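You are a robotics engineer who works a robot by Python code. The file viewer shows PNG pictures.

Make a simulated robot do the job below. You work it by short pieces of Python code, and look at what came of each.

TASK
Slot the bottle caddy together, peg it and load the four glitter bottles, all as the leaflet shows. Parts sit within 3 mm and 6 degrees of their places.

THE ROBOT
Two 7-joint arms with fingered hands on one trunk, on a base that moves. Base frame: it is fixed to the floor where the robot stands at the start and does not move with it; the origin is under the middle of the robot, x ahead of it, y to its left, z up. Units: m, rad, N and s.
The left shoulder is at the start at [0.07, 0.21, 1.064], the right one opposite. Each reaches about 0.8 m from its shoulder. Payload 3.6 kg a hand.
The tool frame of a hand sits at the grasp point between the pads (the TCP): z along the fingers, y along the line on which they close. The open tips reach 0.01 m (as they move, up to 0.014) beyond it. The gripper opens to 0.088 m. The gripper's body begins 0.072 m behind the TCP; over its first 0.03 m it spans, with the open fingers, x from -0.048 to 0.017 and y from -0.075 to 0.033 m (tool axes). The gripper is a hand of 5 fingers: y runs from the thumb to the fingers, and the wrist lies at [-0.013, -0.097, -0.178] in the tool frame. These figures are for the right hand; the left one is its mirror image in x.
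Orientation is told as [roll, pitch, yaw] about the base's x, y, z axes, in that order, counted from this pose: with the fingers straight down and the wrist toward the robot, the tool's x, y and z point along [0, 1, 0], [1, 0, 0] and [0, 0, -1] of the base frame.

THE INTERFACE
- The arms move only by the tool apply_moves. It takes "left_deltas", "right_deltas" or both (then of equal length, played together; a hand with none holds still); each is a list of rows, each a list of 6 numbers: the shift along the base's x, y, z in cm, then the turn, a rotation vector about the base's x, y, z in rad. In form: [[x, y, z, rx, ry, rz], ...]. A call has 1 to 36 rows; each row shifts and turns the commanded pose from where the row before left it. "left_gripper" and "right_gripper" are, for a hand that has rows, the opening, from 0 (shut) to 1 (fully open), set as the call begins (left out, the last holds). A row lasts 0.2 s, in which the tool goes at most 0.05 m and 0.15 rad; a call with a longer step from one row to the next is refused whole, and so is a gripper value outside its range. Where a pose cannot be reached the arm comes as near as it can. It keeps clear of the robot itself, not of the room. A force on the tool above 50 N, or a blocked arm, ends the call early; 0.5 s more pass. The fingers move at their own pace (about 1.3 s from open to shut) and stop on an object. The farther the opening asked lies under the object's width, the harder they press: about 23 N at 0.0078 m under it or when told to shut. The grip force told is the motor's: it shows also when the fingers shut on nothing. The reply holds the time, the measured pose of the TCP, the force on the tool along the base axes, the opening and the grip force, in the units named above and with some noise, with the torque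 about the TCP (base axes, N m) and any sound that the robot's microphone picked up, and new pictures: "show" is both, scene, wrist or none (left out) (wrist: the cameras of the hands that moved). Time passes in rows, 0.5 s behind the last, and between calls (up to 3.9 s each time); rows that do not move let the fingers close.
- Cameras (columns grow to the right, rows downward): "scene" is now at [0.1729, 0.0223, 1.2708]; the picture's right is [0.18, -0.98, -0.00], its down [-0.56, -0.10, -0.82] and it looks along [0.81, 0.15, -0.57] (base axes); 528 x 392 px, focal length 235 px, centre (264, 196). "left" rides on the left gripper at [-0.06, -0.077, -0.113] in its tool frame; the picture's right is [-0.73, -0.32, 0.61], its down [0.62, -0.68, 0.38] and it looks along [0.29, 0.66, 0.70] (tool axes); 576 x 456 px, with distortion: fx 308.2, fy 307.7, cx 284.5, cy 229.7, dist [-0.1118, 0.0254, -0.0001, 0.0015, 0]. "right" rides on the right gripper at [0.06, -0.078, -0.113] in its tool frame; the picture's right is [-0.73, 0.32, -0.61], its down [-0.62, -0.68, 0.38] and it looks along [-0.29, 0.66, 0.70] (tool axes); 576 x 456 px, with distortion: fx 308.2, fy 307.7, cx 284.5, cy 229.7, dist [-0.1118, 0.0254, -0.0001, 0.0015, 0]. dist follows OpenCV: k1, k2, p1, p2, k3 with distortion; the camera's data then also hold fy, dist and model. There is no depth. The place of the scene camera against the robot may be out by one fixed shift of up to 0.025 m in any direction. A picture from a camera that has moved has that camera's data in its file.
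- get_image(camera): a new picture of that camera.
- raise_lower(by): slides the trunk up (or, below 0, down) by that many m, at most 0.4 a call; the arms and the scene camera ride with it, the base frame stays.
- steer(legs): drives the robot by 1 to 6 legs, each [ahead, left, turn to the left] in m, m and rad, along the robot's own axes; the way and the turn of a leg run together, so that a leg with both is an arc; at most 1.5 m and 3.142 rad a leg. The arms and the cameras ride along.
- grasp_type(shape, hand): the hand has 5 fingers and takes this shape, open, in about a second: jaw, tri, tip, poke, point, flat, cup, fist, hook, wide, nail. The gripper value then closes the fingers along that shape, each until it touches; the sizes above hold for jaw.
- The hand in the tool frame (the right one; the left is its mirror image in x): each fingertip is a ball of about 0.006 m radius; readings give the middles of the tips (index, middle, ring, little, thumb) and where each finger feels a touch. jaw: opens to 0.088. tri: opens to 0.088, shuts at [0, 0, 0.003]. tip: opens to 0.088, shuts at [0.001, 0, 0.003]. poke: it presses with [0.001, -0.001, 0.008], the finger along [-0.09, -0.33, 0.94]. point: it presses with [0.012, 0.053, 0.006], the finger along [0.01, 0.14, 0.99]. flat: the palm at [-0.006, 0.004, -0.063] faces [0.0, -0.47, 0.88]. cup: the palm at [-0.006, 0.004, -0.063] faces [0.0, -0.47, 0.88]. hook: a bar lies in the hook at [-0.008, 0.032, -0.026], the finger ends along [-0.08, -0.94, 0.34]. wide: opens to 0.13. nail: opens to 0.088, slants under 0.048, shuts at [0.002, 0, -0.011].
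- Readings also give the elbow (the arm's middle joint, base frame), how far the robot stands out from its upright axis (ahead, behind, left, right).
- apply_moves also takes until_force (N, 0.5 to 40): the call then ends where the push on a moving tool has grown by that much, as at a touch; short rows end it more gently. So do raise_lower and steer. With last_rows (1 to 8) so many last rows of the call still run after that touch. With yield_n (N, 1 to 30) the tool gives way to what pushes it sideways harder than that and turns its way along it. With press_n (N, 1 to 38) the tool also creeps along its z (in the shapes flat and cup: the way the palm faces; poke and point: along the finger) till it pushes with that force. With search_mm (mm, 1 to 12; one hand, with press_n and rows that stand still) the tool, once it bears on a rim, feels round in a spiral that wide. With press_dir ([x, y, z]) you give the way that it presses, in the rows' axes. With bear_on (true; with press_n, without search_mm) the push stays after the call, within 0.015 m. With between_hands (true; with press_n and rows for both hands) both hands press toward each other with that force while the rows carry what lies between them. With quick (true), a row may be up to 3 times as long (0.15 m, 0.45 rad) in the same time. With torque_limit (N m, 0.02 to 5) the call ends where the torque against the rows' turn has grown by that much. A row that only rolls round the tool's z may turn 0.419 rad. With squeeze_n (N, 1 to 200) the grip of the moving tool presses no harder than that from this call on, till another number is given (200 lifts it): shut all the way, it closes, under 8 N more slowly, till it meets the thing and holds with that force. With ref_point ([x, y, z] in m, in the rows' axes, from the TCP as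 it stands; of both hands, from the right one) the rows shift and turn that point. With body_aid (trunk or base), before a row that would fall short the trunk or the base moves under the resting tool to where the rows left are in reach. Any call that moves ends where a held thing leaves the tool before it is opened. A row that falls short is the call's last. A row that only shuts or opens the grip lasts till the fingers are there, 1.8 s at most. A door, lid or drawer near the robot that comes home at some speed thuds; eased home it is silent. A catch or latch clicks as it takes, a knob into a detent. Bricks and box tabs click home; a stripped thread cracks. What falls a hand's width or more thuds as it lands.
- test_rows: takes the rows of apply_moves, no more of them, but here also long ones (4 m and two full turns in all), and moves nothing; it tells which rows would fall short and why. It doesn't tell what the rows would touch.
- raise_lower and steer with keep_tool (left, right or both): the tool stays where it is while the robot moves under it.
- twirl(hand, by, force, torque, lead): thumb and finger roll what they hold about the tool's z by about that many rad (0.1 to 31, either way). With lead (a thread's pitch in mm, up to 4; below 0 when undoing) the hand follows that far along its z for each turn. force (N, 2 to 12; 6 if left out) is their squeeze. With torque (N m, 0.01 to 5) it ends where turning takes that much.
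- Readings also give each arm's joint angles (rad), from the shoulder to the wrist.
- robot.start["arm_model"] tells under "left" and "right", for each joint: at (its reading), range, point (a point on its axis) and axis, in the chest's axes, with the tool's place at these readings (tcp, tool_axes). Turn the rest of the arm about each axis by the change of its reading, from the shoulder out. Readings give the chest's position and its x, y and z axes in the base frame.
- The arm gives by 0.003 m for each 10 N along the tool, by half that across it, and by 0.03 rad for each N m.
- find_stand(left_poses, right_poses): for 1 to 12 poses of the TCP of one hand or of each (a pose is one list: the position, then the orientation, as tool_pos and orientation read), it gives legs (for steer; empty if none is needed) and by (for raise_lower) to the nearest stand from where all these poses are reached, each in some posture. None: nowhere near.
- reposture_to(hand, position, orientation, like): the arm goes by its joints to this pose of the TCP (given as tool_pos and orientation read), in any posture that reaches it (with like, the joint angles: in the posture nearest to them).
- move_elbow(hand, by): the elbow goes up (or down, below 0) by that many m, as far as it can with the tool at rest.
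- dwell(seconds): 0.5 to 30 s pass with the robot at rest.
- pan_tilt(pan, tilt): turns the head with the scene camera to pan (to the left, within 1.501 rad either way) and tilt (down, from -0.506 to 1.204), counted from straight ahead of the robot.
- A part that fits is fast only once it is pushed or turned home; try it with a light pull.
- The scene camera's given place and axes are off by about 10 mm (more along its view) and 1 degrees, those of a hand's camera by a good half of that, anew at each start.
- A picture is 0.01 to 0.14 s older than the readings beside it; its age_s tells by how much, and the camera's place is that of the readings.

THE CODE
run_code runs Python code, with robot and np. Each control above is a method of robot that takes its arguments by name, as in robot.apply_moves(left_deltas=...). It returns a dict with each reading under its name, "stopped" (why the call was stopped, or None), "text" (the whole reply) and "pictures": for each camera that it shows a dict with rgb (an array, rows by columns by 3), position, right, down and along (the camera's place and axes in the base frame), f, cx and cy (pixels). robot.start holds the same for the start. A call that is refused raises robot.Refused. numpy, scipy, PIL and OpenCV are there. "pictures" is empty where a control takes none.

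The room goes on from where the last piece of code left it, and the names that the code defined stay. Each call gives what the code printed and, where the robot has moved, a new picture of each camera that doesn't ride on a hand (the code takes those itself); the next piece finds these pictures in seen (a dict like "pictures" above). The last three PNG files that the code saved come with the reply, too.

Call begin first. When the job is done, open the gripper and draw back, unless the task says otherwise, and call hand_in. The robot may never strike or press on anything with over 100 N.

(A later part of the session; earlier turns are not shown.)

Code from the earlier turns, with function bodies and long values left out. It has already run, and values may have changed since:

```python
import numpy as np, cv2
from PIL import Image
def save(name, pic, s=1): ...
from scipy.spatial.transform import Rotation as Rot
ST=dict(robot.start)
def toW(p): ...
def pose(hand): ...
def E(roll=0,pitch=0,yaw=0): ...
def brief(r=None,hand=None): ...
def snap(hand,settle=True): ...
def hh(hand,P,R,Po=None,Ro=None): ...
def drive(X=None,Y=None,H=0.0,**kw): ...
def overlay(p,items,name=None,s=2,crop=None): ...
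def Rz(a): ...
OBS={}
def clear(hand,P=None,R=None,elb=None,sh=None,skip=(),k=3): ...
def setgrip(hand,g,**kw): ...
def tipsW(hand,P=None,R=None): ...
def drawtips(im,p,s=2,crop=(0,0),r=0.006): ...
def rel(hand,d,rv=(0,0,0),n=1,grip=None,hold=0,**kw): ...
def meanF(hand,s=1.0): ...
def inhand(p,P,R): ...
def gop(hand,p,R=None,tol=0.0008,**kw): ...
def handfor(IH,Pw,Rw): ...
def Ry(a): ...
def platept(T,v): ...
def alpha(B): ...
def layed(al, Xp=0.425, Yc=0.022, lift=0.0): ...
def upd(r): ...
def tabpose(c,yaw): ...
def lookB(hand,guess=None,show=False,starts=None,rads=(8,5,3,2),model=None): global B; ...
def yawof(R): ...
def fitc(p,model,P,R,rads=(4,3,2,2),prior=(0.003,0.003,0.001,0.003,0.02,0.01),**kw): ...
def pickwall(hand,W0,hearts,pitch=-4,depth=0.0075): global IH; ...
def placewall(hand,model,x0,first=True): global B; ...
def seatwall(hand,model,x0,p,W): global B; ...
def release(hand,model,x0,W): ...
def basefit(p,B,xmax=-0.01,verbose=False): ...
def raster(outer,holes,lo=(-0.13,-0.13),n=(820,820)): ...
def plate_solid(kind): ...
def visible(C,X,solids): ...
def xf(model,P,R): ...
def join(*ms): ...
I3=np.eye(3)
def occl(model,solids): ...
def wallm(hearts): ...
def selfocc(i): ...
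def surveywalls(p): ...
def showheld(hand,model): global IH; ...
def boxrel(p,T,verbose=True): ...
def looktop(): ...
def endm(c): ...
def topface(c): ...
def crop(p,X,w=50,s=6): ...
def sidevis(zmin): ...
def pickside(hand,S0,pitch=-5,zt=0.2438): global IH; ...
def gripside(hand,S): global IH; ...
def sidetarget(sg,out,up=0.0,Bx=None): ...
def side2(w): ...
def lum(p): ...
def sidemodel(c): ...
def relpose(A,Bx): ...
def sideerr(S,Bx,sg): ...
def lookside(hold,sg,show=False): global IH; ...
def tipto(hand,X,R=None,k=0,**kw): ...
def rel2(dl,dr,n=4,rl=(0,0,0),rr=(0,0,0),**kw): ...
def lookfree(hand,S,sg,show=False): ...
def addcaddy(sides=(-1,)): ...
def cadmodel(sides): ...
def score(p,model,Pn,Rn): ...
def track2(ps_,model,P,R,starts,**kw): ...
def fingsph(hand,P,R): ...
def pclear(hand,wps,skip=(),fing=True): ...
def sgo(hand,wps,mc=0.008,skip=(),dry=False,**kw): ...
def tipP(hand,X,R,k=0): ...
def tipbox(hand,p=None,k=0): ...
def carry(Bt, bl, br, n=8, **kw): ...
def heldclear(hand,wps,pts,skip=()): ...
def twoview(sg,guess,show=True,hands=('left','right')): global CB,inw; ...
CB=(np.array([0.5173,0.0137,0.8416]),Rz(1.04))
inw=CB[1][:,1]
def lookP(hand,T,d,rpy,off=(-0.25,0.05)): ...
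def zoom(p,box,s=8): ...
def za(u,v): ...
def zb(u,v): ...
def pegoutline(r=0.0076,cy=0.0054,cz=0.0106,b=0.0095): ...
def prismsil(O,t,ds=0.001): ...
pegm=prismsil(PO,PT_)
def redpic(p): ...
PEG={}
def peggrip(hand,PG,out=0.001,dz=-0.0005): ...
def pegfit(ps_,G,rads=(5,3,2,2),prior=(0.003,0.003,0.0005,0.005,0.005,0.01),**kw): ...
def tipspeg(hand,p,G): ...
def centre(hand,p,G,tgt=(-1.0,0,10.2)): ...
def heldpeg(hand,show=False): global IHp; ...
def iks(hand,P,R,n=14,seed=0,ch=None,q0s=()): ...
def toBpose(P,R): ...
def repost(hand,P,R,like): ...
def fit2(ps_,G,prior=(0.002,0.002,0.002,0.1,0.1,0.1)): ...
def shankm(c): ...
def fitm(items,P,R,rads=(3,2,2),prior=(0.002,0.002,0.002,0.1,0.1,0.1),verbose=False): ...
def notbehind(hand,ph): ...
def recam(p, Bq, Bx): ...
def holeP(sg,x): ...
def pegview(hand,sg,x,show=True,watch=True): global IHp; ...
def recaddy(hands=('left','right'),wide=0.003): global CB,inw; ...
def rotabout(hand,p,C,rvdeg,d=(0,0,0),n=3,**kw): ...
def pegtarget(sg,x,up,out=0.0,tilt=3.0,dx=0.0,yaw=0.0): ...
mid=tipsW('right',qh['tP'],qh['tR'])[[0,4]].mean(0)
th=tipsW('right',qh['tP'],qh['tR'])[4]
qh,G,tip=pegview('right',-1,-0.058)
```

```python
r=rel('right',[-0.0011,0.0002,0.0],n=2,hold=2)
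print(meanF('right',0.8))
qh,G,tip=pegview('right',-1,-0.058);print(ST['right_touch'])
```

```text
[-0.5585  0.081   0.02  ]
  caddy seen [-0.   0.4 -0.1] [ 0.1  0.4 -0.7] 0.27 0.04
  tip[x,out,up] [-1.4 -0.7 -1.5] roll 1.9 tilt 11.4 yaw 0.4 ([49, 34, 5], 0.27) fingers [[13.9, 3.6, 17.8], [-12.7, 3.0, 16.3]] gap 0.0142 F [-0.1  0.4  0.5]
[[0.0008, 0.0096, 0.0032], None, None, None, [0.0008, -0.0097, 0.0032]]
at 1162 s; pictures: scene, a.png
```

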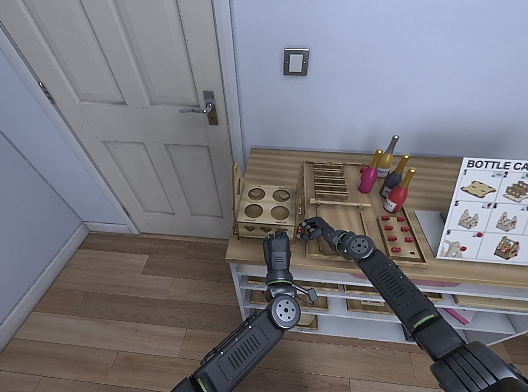

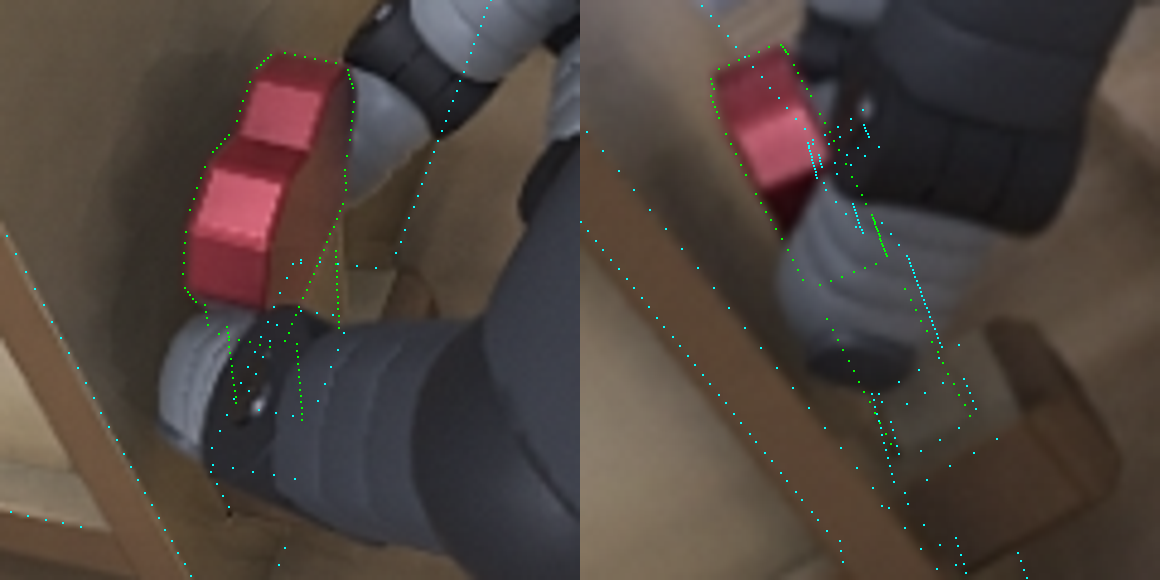

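```python
for i in range(3):
    r=rel('right',[0,0,-0.0015],n=2,hold=1);F=meanF('right',0.6);print(i,F.round(1))
    if np.linalg.norm(F)>1.2:break
qh,G,tip=pegview('right',-1,-0.058);print(ST['right_touch'])
```

```text
0 [-0.1  0.4  0. ]
1 [0.1 0.7 0.6]
2 [0.6 0.6 1.9]
  caddy seen [-0.1  1.9 -0.9] [ 0.5  0.8 -0.7] 0.21 0.13
  tip[x,out,up] [-1.2 -0.9 -4.4] roll 0.3 tilt 14.2 yaw -0.3 ([51, 41, 1], 0.26) fingers [[12.7, 5.4, 12.9], [-14.3, 4.1, 11.2]] gap 0.0134 F [0.4 0.1 0.5]
[[0.0013, 0.0093, 0.0021], None, None, None, [0.0016, -0.0096, 0.0022]]
at 1166 s; pictures: scene, a.png
```

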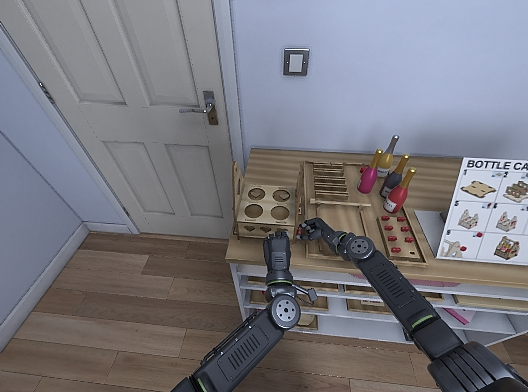

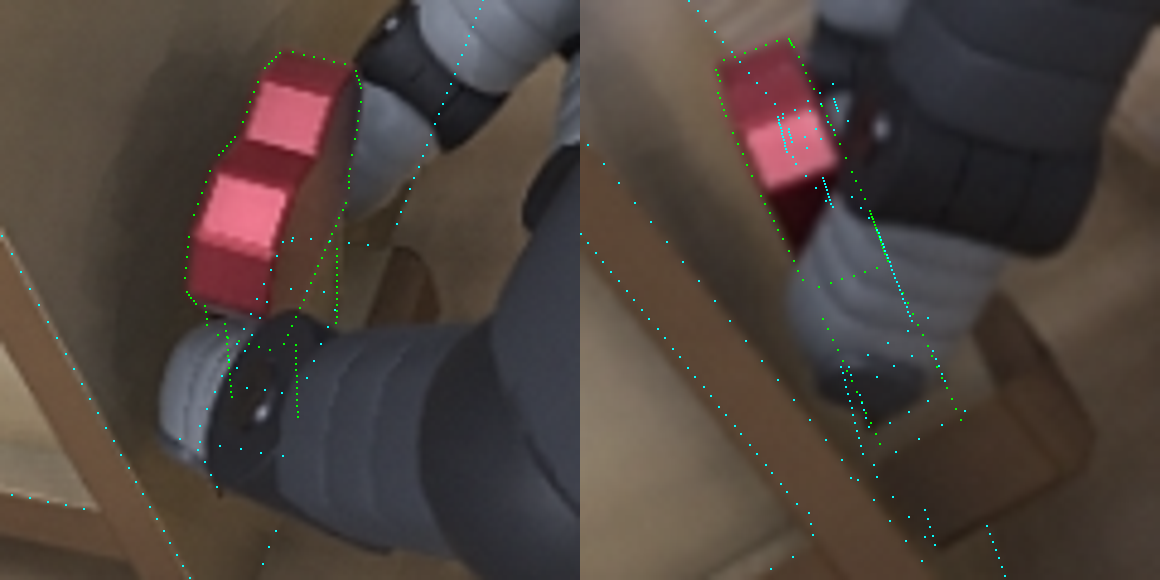

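```python
mid=tipsW('right',qh['tP'],qh['tR'])[[0,4]].mean(0)
r=rotabout('right',qh,mid,np.array([-7.0,0,0]),d=inw*0.0008+[0.0005,0,0],n=4,hold=1)
print(meanF('right',0.6))
qh,G,tip=pegview('right',-1,-0.058);print(ST['right_touch'])
```

```text
[-0.211  -0.2539  0.16  ]
  caddy seen [-0.8  1.7 -0.8] [ 0.5  0.8 -0.8] 0.32 0.13
  tip[x,out,up] [-0.5  2.3 -4.4] roll 4.5 tilt 5.8 yaw 0.2 ([20, 30, 0], 0.28) fingers [[11.8, 4.0, 13.7], [-10.8, 3.8, 11.7]] gap 0.011 F [-0.   0.3 -0.2]
[[0.0028, 0.0058, 0.0023], None, None, None, [0.0003, -0.0065, 0.0018]]
at 1168 s; pictures: scene, a.png
```

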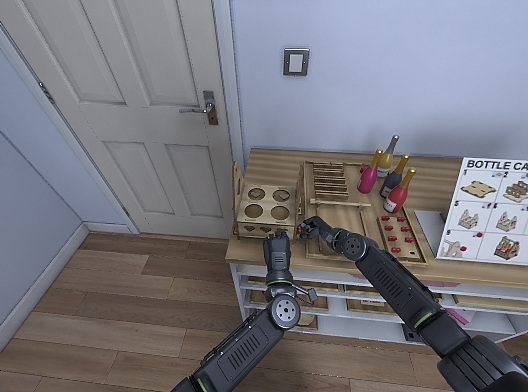

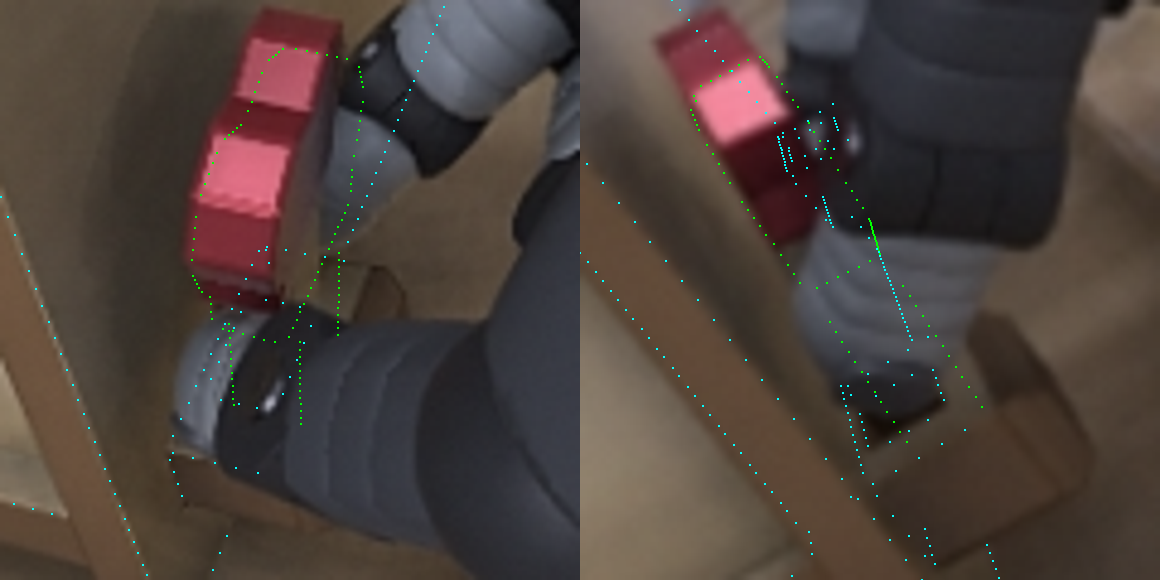

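```python
G0=(platept(CB,holeP(-1,-0.058))+np.array([0,-0.003,0.0185]),CB[1]@Rz(90)@Ry(-9))
IHp=inhand(qh,*G0)
qh,G,tip=pegview('right',-1,-0.058,show=False)
qh,G,tip=pegview('right',-1,-0.058);print(ST['right_touch'])
pl=snap('left',settle=False);Image.fromarray(crop(pl,G[0]-[0,0,0.008],40,12)).save('b.png')
```

```text
caddy seen [-0.8  1.7 -0.8] [ 0.5  0.8 -0.8] 0.33 0.11
  tip[x,out,up] [-0.5  0.6  2. ] roll 1.7 tilt 9.3 yaw 1.6 ([62, 47, 0], 0.25) fingers [[11.8, 4.0, 13.7], [-9.7, 3.2, 12.7]] gap 0.011 F [-0.2  0.   0. ]
  caddy seen [-0.8  1.7 -0.8] [ 0.5  0.8 -0.7] 0.32 0.12
  tip[x,out,up] [-1.   0.6  2.2] roll 2.5 tilt 9.3 yaw 1.8 ([61, 50, 0], 0.28) fingers [[11.8, 4.0, 13.7], [-9.7, 3.2, 12.7]] gap 0.011 F [-0.1 -0.  -0.1]
[[0.0029, 0.006, 0.0022], None, None, None, [0.0017, -0.0069, 0.0023]]
at 1169 s; pictures: scene, a.png, b.png
```

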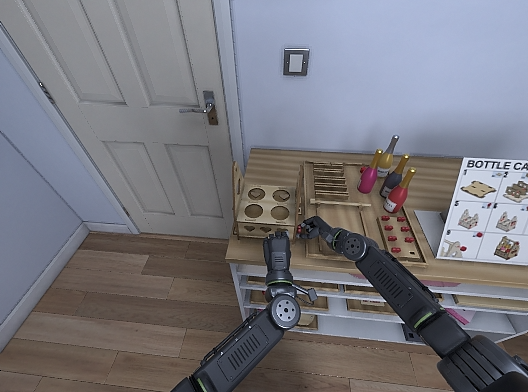

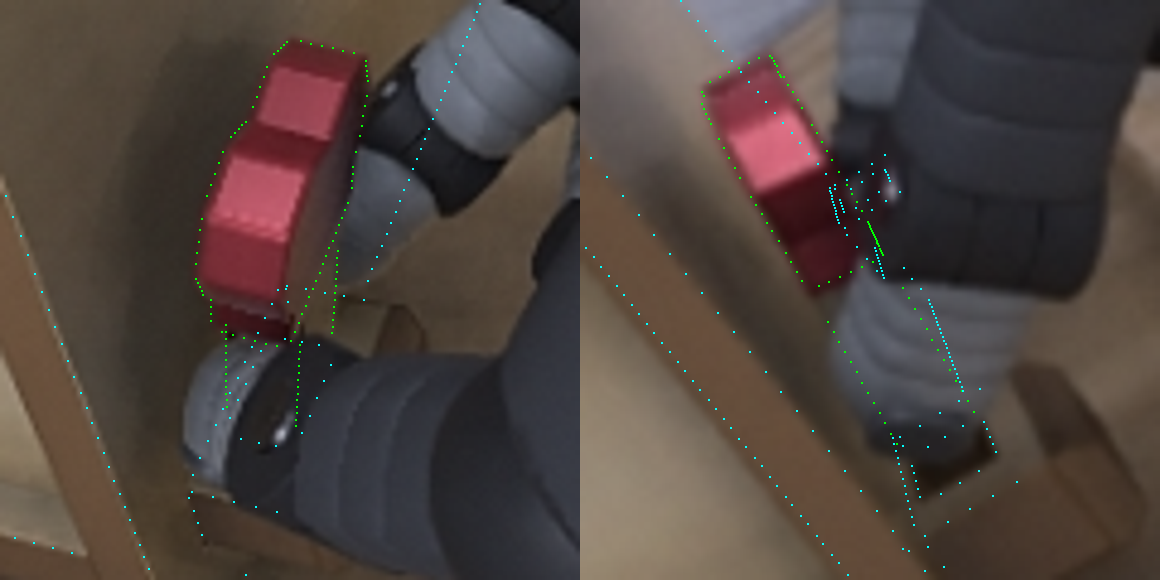

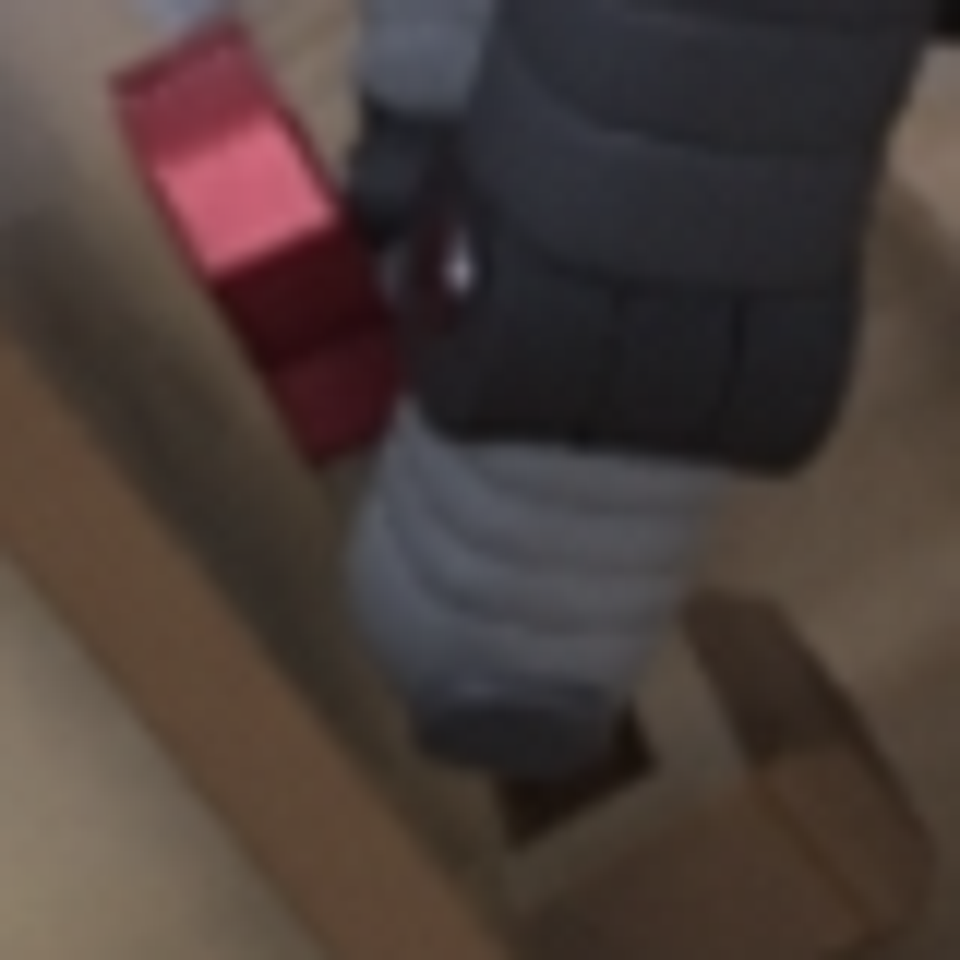

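```python
for i,d in enumerate((0.0022,0.0015,0.0013)):
    r=rel('right',[0,0.0001,-d],n=2,hold=1);F=meanF('right',0.6);print(i,F.round(1),ST['right_finger_gap'])
    if np.linalg.norm(F)>1.0:break
qh,G,tip=pegview('right',-1,-0.058);print(ST['right_touch'])
```

```text
0 [0.  0.2 0.1] 0.0113
1 [0.  0.1 0. ] 0.0113
2 [-0.8 -0.9  3.3] 0.0112
  caddy seen [ 0.   1.6 -1.8] [ 0.7  0.9 -0.9] 0.21 0.14
  tip[x,out,up] [-1.6  0.1 -1.4] roll 2.6 tilt 11.4 yaw -0.8 ([58, 48, 1], 0.28) fingers [[10.1, 4.2, 10.3], [-9.6, 4.0, 9.5]] gap 0.0112 F [-1.2 -0.8  2.6]
[[0.0015, 0.0056, 0.0027], None, None, None, [0.0001, -0.0096, 0.0063]]
at 1175 s; pictures: scene, a.png
```

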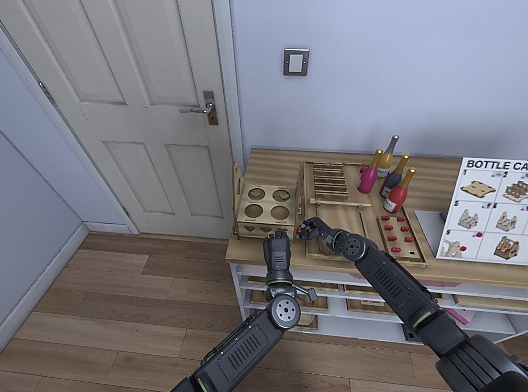

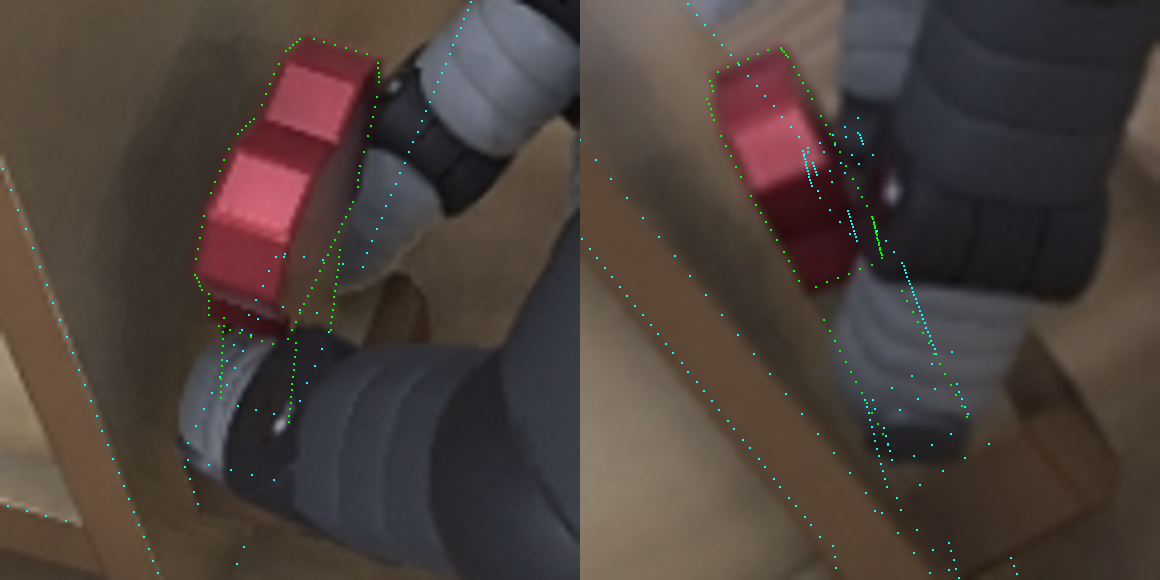

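```python
r=rel('right',[0.0002,0.0002,0.0004],hold=2);print(meanF('right',0.6))
setgrip('right',0.19);upd(robot.dwell(seconds=0.5))
G0=(platept(CB,holeP(-1,-0.058))+np.array([0,-0.001,0.012]),CB[1]@Rz(90)@Ry(-5))
IHp=inhand(qh,*G0)
qh,G,tip=pegview('right',-1,-0.058);print(ST.get('right_touch'))
save('b.png',snap('left',settle=False),2)
```

```text
[-0.7553 -0.4632  3.33  ]
  caddy seen [0.6 1.3 0.2] [ 0.5  0.9 -0.8] 0.32 0.16
  tip[x,out,up] [-0.9  0.2 -8. ] roll -0.7 tilt -0.1 yaw 0.8 ([68, 51, 0], 0.28) fingers [[14.7, 4.5, 8.2], [-14.9, 4.0, 6.8]] gap 0.0176 F [ 0.1 -0.4 -0.3]
[None, None, None, None, [0.0006, -0.0162, 0.0079]]
at 1178 s; pictures: scene, a.png, b.png
```

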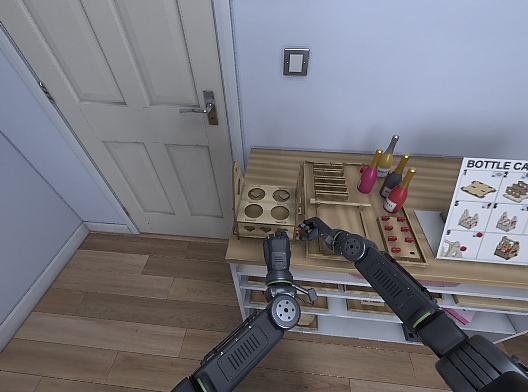

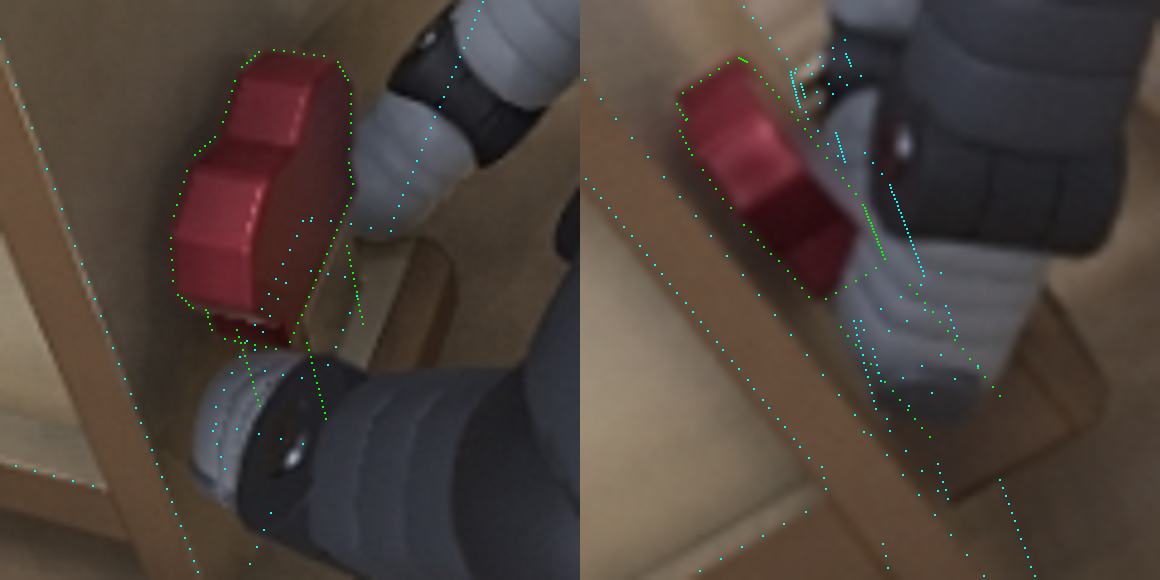

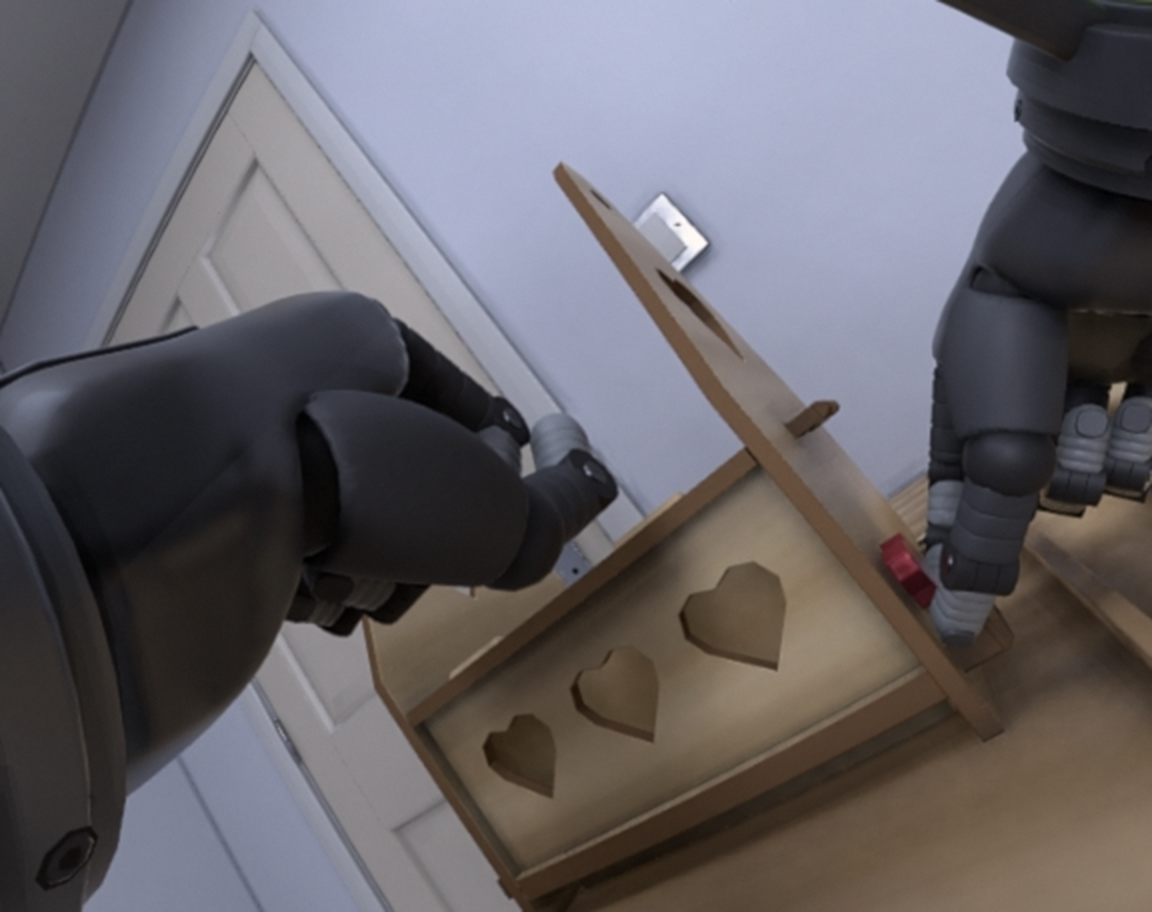

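```python
rel('right',-inw*0.0015+[0,0,0.001],hold=0)
setgrip('right',0.36)
rel('right',-inw*0.012+[0,0,0.012],n=4)
def pegseat(hand,sg,x,up=-0.0185,show=True):
    global IHp
    ph=snap(hand);IHp=inhand(ph,*pegtarget(sg,x,up,0,0))
    return pegview(hand,sg,x,show)
qh,G,tip=pegseat('right',-1,-0.058)
```

```text
caddy seen [-0.2  1.3 -1. ] [ 0.8  0.8 -0.7] 0.42 -0.22
  tip[x,out,up] [ -0.4  -0.9 -18.3] roll 1.4 tilt 1.3 yaw 1.8 ([73, 74, 0], 0.34) fingers [[23.6, 18.0, 21.9], [-19.9, 18.4, 20.0]] gap 0.0327 F [ 0.3 -0.1  0.4]
at 1182 s; pictures: scene, a.png
```

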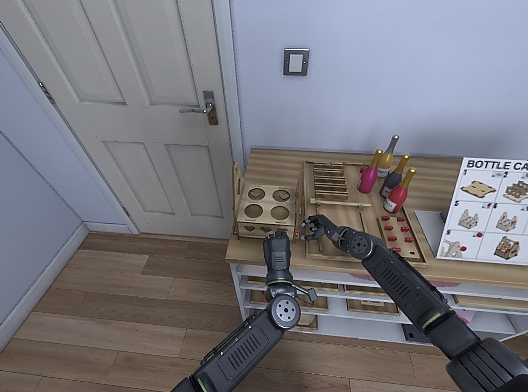

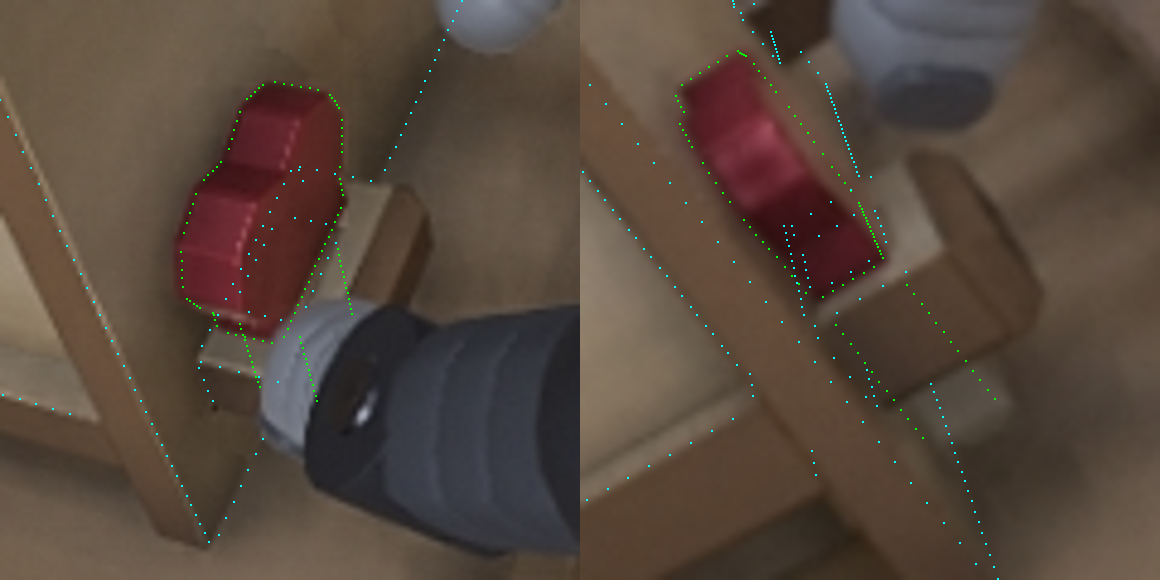

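```python
rel('right',[0,0,0.014],n=2)
p=snap('right');t=tipsW('right',p['tP'],p['tR'])[0]
Xt=platept(CB,holeP(-1,-0.058)+[0,-0.0052+0.001,0.031])
rel('right',Xt-t,n=4,until_force=2.5)
r=rel('right',[0,0,-0.012],n=12,until_force=6);print(r['text'][:600])
print(meanF('right',0.6),tipbox('right')-holeP(-1,-0.058),ST.get('right_touch'))
rel('right',[0,-0.004,0.01],n=2);rel('right',[0.01,-0.02,0.01],n=2)
qh,G,tip=pegseat('right',-1,-0.058)
```

```text
time: 1188.2
left_tool_pos: [0.3276, 0.2208, 0.9224]
left_orientation: [0.013, -1.049, 0.792]
left_force: [-0.5, 0.3, 0.6]
left_wrist_torque: [0.02, 0.02, 0.0]
left_finger_gap: 0.0806
left_gripper_force: 0.2
left_shape: fist
left_fingertips: [[-0.0054, -0.0055, -0.0486], [0.0087, -0.0056, -0.049], [0.0215, -0.0083, -0.053], [0.0309, -0.0075, -0.0561], [-0.0165, 0.0147, -0.0164]]
left_joint angles: [0.047, -0.012, -0.724, 1.442, 1.36, 0.888, -1.36]
left_elbow: [-0.1109, 0.1003, 0.9837]
right_tool_pos: [0.3991, 0.2007, 0.8644]
right_orientation: [0.863, -0.077, 0.65]
right_force: [0.8, -1.7, 3.9
[-1.1599 -1.8095  4.18  ] [-0.0018 -0.003   0.021 ] [[0.0005, 0.0222, 0.0104], None, None, None, None]
  caddy seen [-0.4  0.9 -0.5] [ 0.6  1.  -0.7] 0.23 0.17
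  tip[x,out,up] [  0.   -0.7 -18.4] roll 1.3 tilt 0.2 yaw 0.7 ([79, 75, 0], 0.23) fingers [[11.9, 29.1, 38.2], [-32.3, 30.2, 36.9]] gap 0.0332 F [-0.5  0.1  0.3]
at 1192 s; pictures: scene, a.png
```

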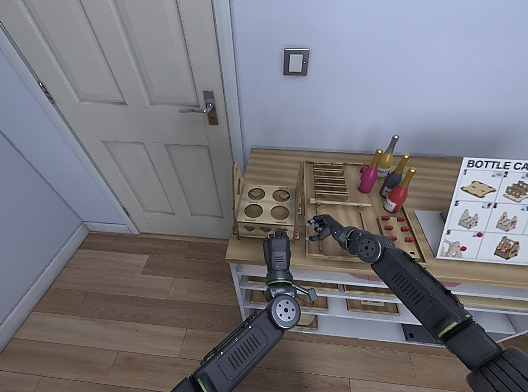

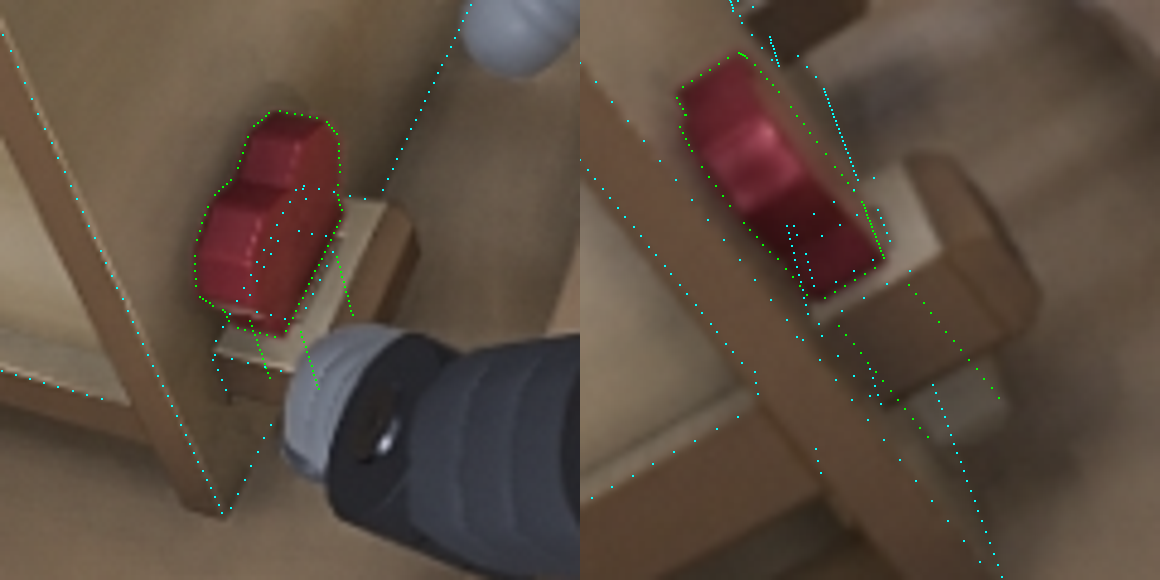

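```python
TH_=28
OBS['rod']=(np.array([0.611,-0.24,0.841]),np.array([0.006,0.1,0.006]),I3);OBS['rodh']=(np.array([0.611,-0.136,0.841]),np.array([0.011,0.009,0.011]),I3)
def pickpeg(hand,name,via=()):
    global IHp
    G=PEG[name];Pg,Rg=peggrip(hand,G,out=0.0012)
    sgo(hand,list(via)+[(Pg+[-0.01,0,0.05],Rg)],grip=0.34)
    p=gop(hand,Pg+[0,0,0.025],Rg,step=0.01,tol=0.0015)
    G=pegfit([p],G,rads=(6,3,2,2),prior=(0.004,0.004,0.0005,0.005,0.005,0.01));t=np.array(tipspeg(hand,p,G));print(t.tolist(),clear(hand))
    if not 38<abs(t[0,1]-t[1,1])<46: raise Exception('opening')
    d=(np.array([-1.2,0,10.6])-t.mean(0))/1000
    r=rel(hand,G[1]@d,n=8,until_force=2.5)
    p=snap(hand);G=pegfit([p],G);print(tipspeg(hand,p,G),toW(ST[hand+'_mean force']).round(1))
    for i in range(2):
        t=np.array(tipspeg(hand,p,G)).mean(0);d=(np.array([-1.3,0,10.0])-t)/1000
        if abs(d[0])<0.0006 and abs(d[1])<0.001 and abs(d[2])<0.0008:break
        rel(hand,G[1]@d*0.7,n=2,hold=1);p=snap(hand);G=pegfit([p],G);print(tipspeg(hand,p,G))
    drawtips(overlay(p,[(pegm,*G)],s=4,crop=(190,190,390,380)),p,s=4,crop=(190,190)).save('a.png')
    return p,G
def closepeg(hand,G,sq=4):
    global IHp
    setgrip(hand,0.0,squeeze_n=sq);upd(robot.dwell(seconds=0.5))
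    p=snap(hand);gap=ST[hand+'_finger_gap'];dz=0.007 if gap<0.018 else 0.0
    G=pegfit([p],(G[0]+[0,0,dz],G[1]),prior=(0.001,0.0002,0.01,0.02,0.05,0.05));IHp=inhand(p,*G)
    print('gap',gap,tipspeg(hand,p,G),ST.get(hand+'_touch'))
    drawtips(overlay(p,[(pegm,*G)],s=4,crop=(190,190,390,380)),p,s=4,crop=(190,190)).save('b.png')
    return p,G
PR,RR=pose('right')
p,G=pickpeg('right','R1',via=[(PR+[0,-0.08,0.04],RR),(np.array([0.45,-0.31,0.93]),E(35,0,-45))])
```

```text
right clear [(0.0177, 'caddy', 'f0'), (0.0317, 'cs-1_0', 'f0'), (0.0317, 'pegs', 'f0')] 
gop err [-0.6  0.   1.4] [-0.2 -0.3 -0.2]
fit [ 466.  -420.   844.8] rpy [0.09 0.01 0.46] n 40 inl 27 med 0.57
[[0.0, -21.3, 36.0], [-1.2, 21.7, 36.8]] [(0.024, 'pegs', 'palm'), (0.052, 'rimF', 'palm'), (0.055, 'rimR', 'palm')]
fit [ 467.4 -420.8  844.8] rpy [ 0.08 -0.04  0.31] n 65 inl 50 med 0.23
[[-0.8, -19.8, 9.2], [-2.1, 23.2, 10.0]] [0.1 0.2 0.3]
fit [ 467.4 -420.5  844.7] rpy [ 0.08 -0.09  0.28] n 63 inl 46 med 0.26
[[-0.7, -21.8, 9.9], [-2.0, 21.2, 10.7]]
at 1204 s; pictures: scene, a.png
```

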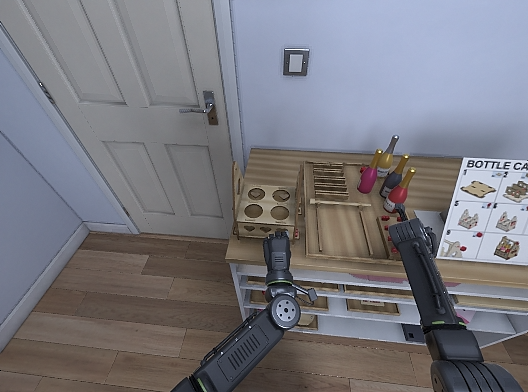

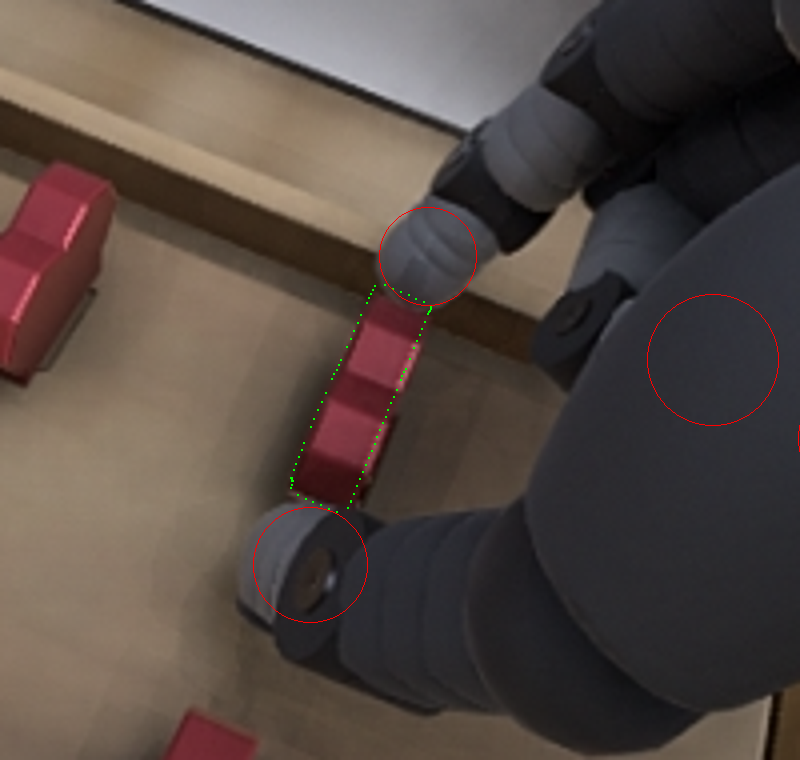

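```python
p,G=closepeg('right',G)
r=rel('right',[0,0,0.006],n=3,until_force=3);p,G=heldpeg('right')
r=rel('right',[0,0,0.02],n=4,until_force=3);p,G=heldpeg('right','a.png')
```

```text
fit [ 466.2 -420.5  846.5] rpy [ 0.03  3.44 -0.26] n 48 inl 44 med 0.2
gap 0.023 [[0.8, -16.7, 8.6], [-0.6, 16.2, 9.0]] [[0.0004, 0.0125, 0.0018], None, None, None, [0.0014, -0.013, 0.0004]]
fit [ 466.8 -420.4  852.3] rpy [-0.02  3.48 -0.12] n 47 inl 41 med 0.18
   tips [[0.7, -16.8, 8.8], [-0.6, 16.1, 9.2]] gap 0.023 gf 3.6 F [ 0.4 -0.   0.2] [1, 0, 0, 0, 1]
fit [ 464.5 -420.7  872.3] rpy [0.16 3.14 0.16] n 46 inl 36 med 0.19
   tips [[0.7, -16.7, 8.4], [-0.5, 16.2, 8.7]] gap 0.0229 gf 4.3 F [-0.2  0.  -0.4] [1, 0, 0, 0, 1]
at 1210 s; pictures: scene, b.png, a.png
```

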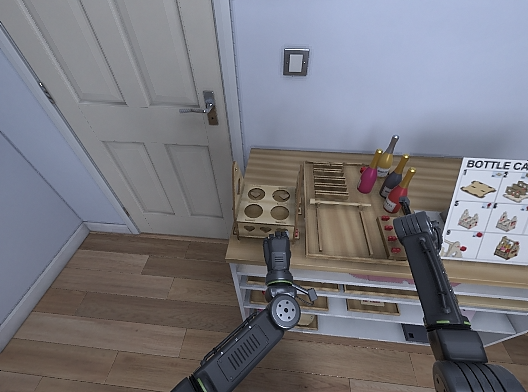

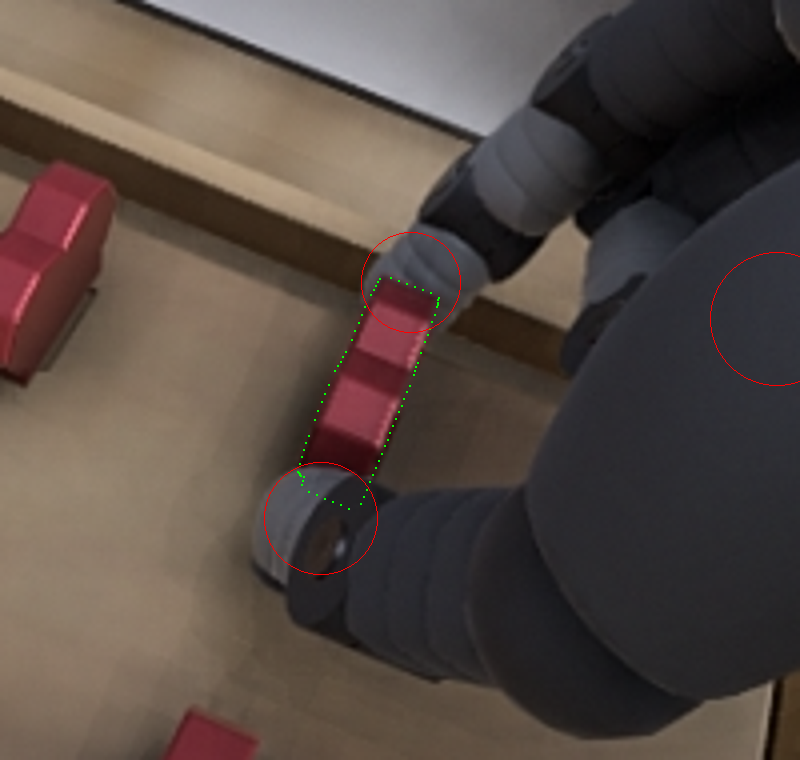

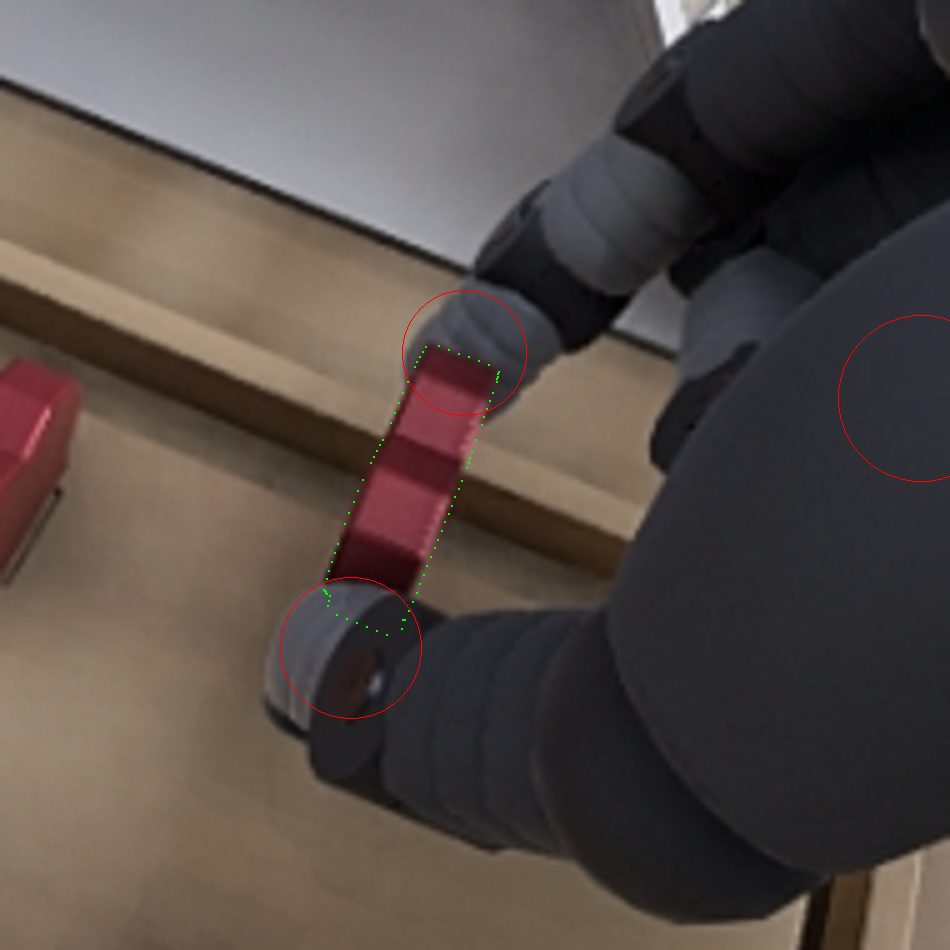

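```python
def standoff(hand,sg,x,via,tilt=9):
    Gt=pegtarget(sg,x,0.012,0.014,tilt);w=handfor(IHp,*Gt);print('rpy',Rot.from_matrix(w[1]@E().T).as_euler('xyz',degrees=True).round(1),'hh',round(hh(hand,*w),3))
    sgo(hand,list(via)+[(w[0]+[0,sg*0.03,0.015],w[1]),w],skip=('caddy',),step=0.025,mc=0.006)
    qh,G,tip=pegview(hand,sg,x);print(clear(hand));return qh,G,tip
ps_=recaddy(hands=('left',),wide=0.001)
PR,RR=pose('right')
qh,G,tip=standoff('right',-1,0.058,[(PR+[0,0.03,0.03],RR),(np.array([0.49,-0.28,0.93]),E(35,0,-45)),(np.array([0.53,-0.18,0.92]),E(40,0,0))])
```

```text
track2 [517.1  16.  841.9] rpy [-0.   -0.01  0.17] [[529.0, 951.0]]
rpy [40.5 -0.3  0.4] hh 0.041
right clear [(0.0141, 'cs-1_0', 'f0'), (0.0148, 'pegs', 'f4'), (0.0287, 'cs-1_2', 'cam')] right hand would fall short: row 12 (row 12: the arm is stretched; short by 0.034 m and 0.0 rad; the last pose is in reach with the trunk moved by -0.15 m; with body_aid the robot looks for a place from which the rows are in reach)
Traceback (most recent call last):
  File "code187", line 7, in <module>
    qh,G,tip=standoff('right',-1,0.058,[(PR+[0,0.03,0.03],RR),(np.array([0.49,-0.28,0.93]),E(35,0,-45)),(np.array([0.53,-0.18,0.92]),E(40,0,0))])
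             ~~~~~~~~^^^^^^^^^^^^^^^^^^^^^^^^^^^^^^^^^^^^^^^^^^^^^^^^^^^^^^^^^^^^^^^^^^^^^^^^^^^^^^^^^^^^^^^^^^^^^^^^^^^^^^^^^^^^^^^^^^^^^^^^^^^^
  File "code187", line 3, in standoff
    sgo(hand,list(via)+[(w[0]+[0,sg*0.03,0.015],w[1]),w],skip=('caddy',),step=0.025,mc=0.006)
    ~~~^^^^^^^^^^^^^^^^^^^^^^^^^^^^^^^^^^^^^^^^^^^^^^^^^^^^^^^^^^^^^^^^^^^^^^^^^^^^^^^^^^^^^^
  File "code125", line 26, in sgo
    if not ok: raise Exception('path refused')
               ^^^^^^^^^^^^^^^^^^^^^^^^^^^^^^^
Exception: path refused
at 1211 s; pictures: scene
```

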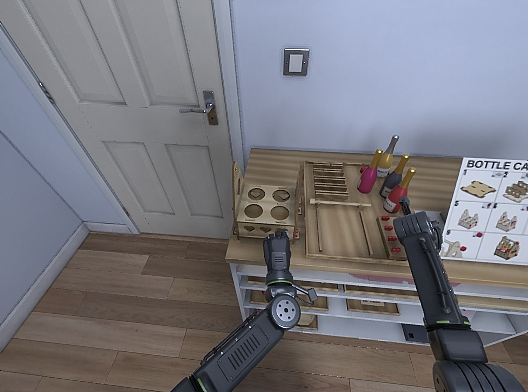

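```python
r=upd(robot.raise_lower(by=-0.06,keep_tool='both'));print(r['stopped'],ST['chest position'])
drive(-0.085,-0.04,keep_tool='both');brief();print(ST['left_joint angles'],ST['right_joint angles'])
p,G=heldpeg('right')
ps_=recaddy(hands=('left',),wide=0.002)
PR,RR=pose('right')
qh,G,tip=standoff('right',-1,0.058,[(PR+[0,0.03,0.03],RR),(np.array([0.49,-0.28,0.93]),E(35,0,-45)),(np.array([0.53,-0.18,0.92]),E(40,0,0))])
```

```text
None [-0.0762, -0.1119, 1.2274]
base [-0.0848 -0.0418 -0.0072] None
left p [ 0.3942 -0.0288  0.9248] rpy [  0.7 -60.    7.5] F [0.1 0.1 0.9] T [-0.03 -0.   -0.01] gap 0.0806 gf 0.0
right p [ 0.4629 -0.4224  0.8828] rpy [ 28.4  -0.1 -89.4] F [-1.2  0.2  0.1] T [0.   0.02 0.02] gap 0.0208 gf 3.6
[-0.119, -0.003, -0.723, 1.785, 1.433, 0.845, -1.634] [0.267, 0.059, 0.175, 1.724, -0.543, -1.415, 1.47]
fit [ 464.6 -421.   872.9] rpy [0.27 2.15 1.58] n 47 inl 37 med 0.29
   tips [[-0.6, -15.7, 7.7], [-2.2, 16.0, 8.0]] gap 0.0208 gf 3.1 F [0.4 0.3 0. ] [1, 0, 0, 0, 1]
track2 [516.7  15.4 842.2] rpy [-0.04 -0.01  0.16] [[533.0, 963.0]]
rpy [39.6 -0.2 -0.9] hh -0.042
right clear [(0.0143, 'pegs', 'f0'), (0.0152, 'cs-1_0', 'f0'), (0.0245, 'cs-1_2', 'cam')] 
Traceback (most recent call last):
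  File "code188", line 6, in <module>
    qh,G,tip=standoff('right',-1,0.058,[(PR+[0,0.03,0.03],RR),(np.array([0.49,-0.28,0.93]),E(35,0,-45)),(np.array([0.53,-0.18,0.92]),E(40,0,0))])
             ~~~~~~~~^^^^^^^^^^^^^^^^^^^^^^^^^^^^^^^^^^^^^^^^^^^^^^^^^^^^^^^^^^^^^^^^^^^^^^^^^^^^^^^^^^^^^^^^^^^^^^^^^^^^^^^^^^^^^^^^^^^^^^^^^^^^
  File "code187", line 3, in standoff
    sgo(hand,list(via)+[(w[0]+[0,sg*0.03,0.015],w[1]),w],skip=('caddy',),step=0.025,mc=0.006)
    ~~~^^^^^^^^^^^^^^^^^^^^^^^^^^^^^^^^^^^^^^^^^^^^^^^^^^^^^^^^^^^^^^^^^^^^^^^^^^^^^^^^^^^^^^
  File "code125", line 27, in sgo
    for P,R in wps: r=go(hand,np.array(P),R,quiet=True,**kw)
                      ~~^^^^^^^^^^^^^^^^^^^^^^^^^^^^^^^^^^^^
  File "code19", line 25, in go
    if min(c)<margin and min(c)<c[0]-0.001: raise Exception('hands too near: %.3f'%min(c))
                                            ^^^^^^^^^^^^^^^^^^^^^^^^^^^^^^^^^^^^^^^^^^^^^^
Exception: hands too near: 0.015
at 1216 s; pictures: scene
```

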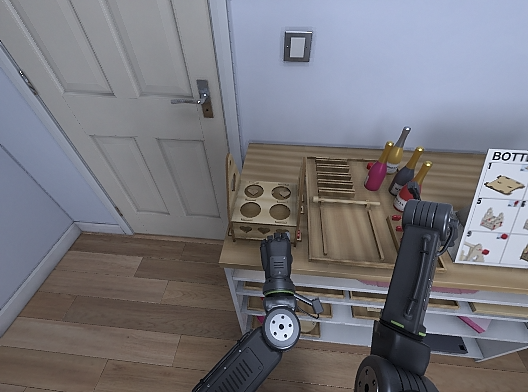

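```python
brief();print(toW(ST['right_elbow']),ST['right_joint angles'],hh('right',*pose('right')))
r=upd(robot.move_elbow(hand='right',by=0.08));print(r['stopped'],toW(ST['right_elbow']),ST['right_joint angles'],hh('right',*pose('right')))
p,G=heldpeg('right')
w=handfor(IHp,*pegtarget(-1,0.058,0.012,0.014,9));print(hh('right',*w));o=iks('right',*w,n=6,q0s=[ST['right_joint angles']])
```

```text
left p [ 0.3939 -0.0289  0.9249] rpy [  0.7 -60.    7.5] F [ 0.3  0.  -0.2] T [ 0.01 -0.01  0.  ] gap 0.0806 gf 0.2
right p [ 0.464  -0.3908  0.9124] rpy [ 28.4   0.  -89.4] F [ 0.8 -0.3  0.8] T [ 0.02 -0.04 -0.02] gap 0.0208 gf 4.5
[ 0.11   -0.2153  0.9484] [0.328, -0.145, 0.262, 1.798, -0.71, -1.415, 1.316] 0.06808463848205118
None [ 0.11   -0.2153  0.9484] [0.328, -0.143, 0.262, 1.798, -0.71, -1.415, 1.316] 0.06830049597311469
fit [ 466.6 -390.   901.7] rpy [0.2  2.54 0.04] n 45 inl 35 med 0.16
   tips [[-0.6, -15.7, 7.7], [-0.8, 15.6, 8.6]] gap 0.0208 gf 3.5 F [-0.1 -0.2 -0.2] [1, 0, 0, 0, 1]
-0.08547084287091579
  margin 0.73 [ 0.8   0.35 -0.81  1.09  1.07 -0.68  0.53] elbow [ 0.21 -0.34  1.04]
  margin 0.61 [ 1.14  0.48 -1.55  1.09 -1.68  0.33 -2.39] elbow [ 0.24 -0.37  1.11]
  margin 0.27 [ 1.5   0.36 -2.29  1.09  0.79  0.07  2.01] elbow [ 0.28 -0.34  1.19]
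at 1217 s; pictures: scene
```

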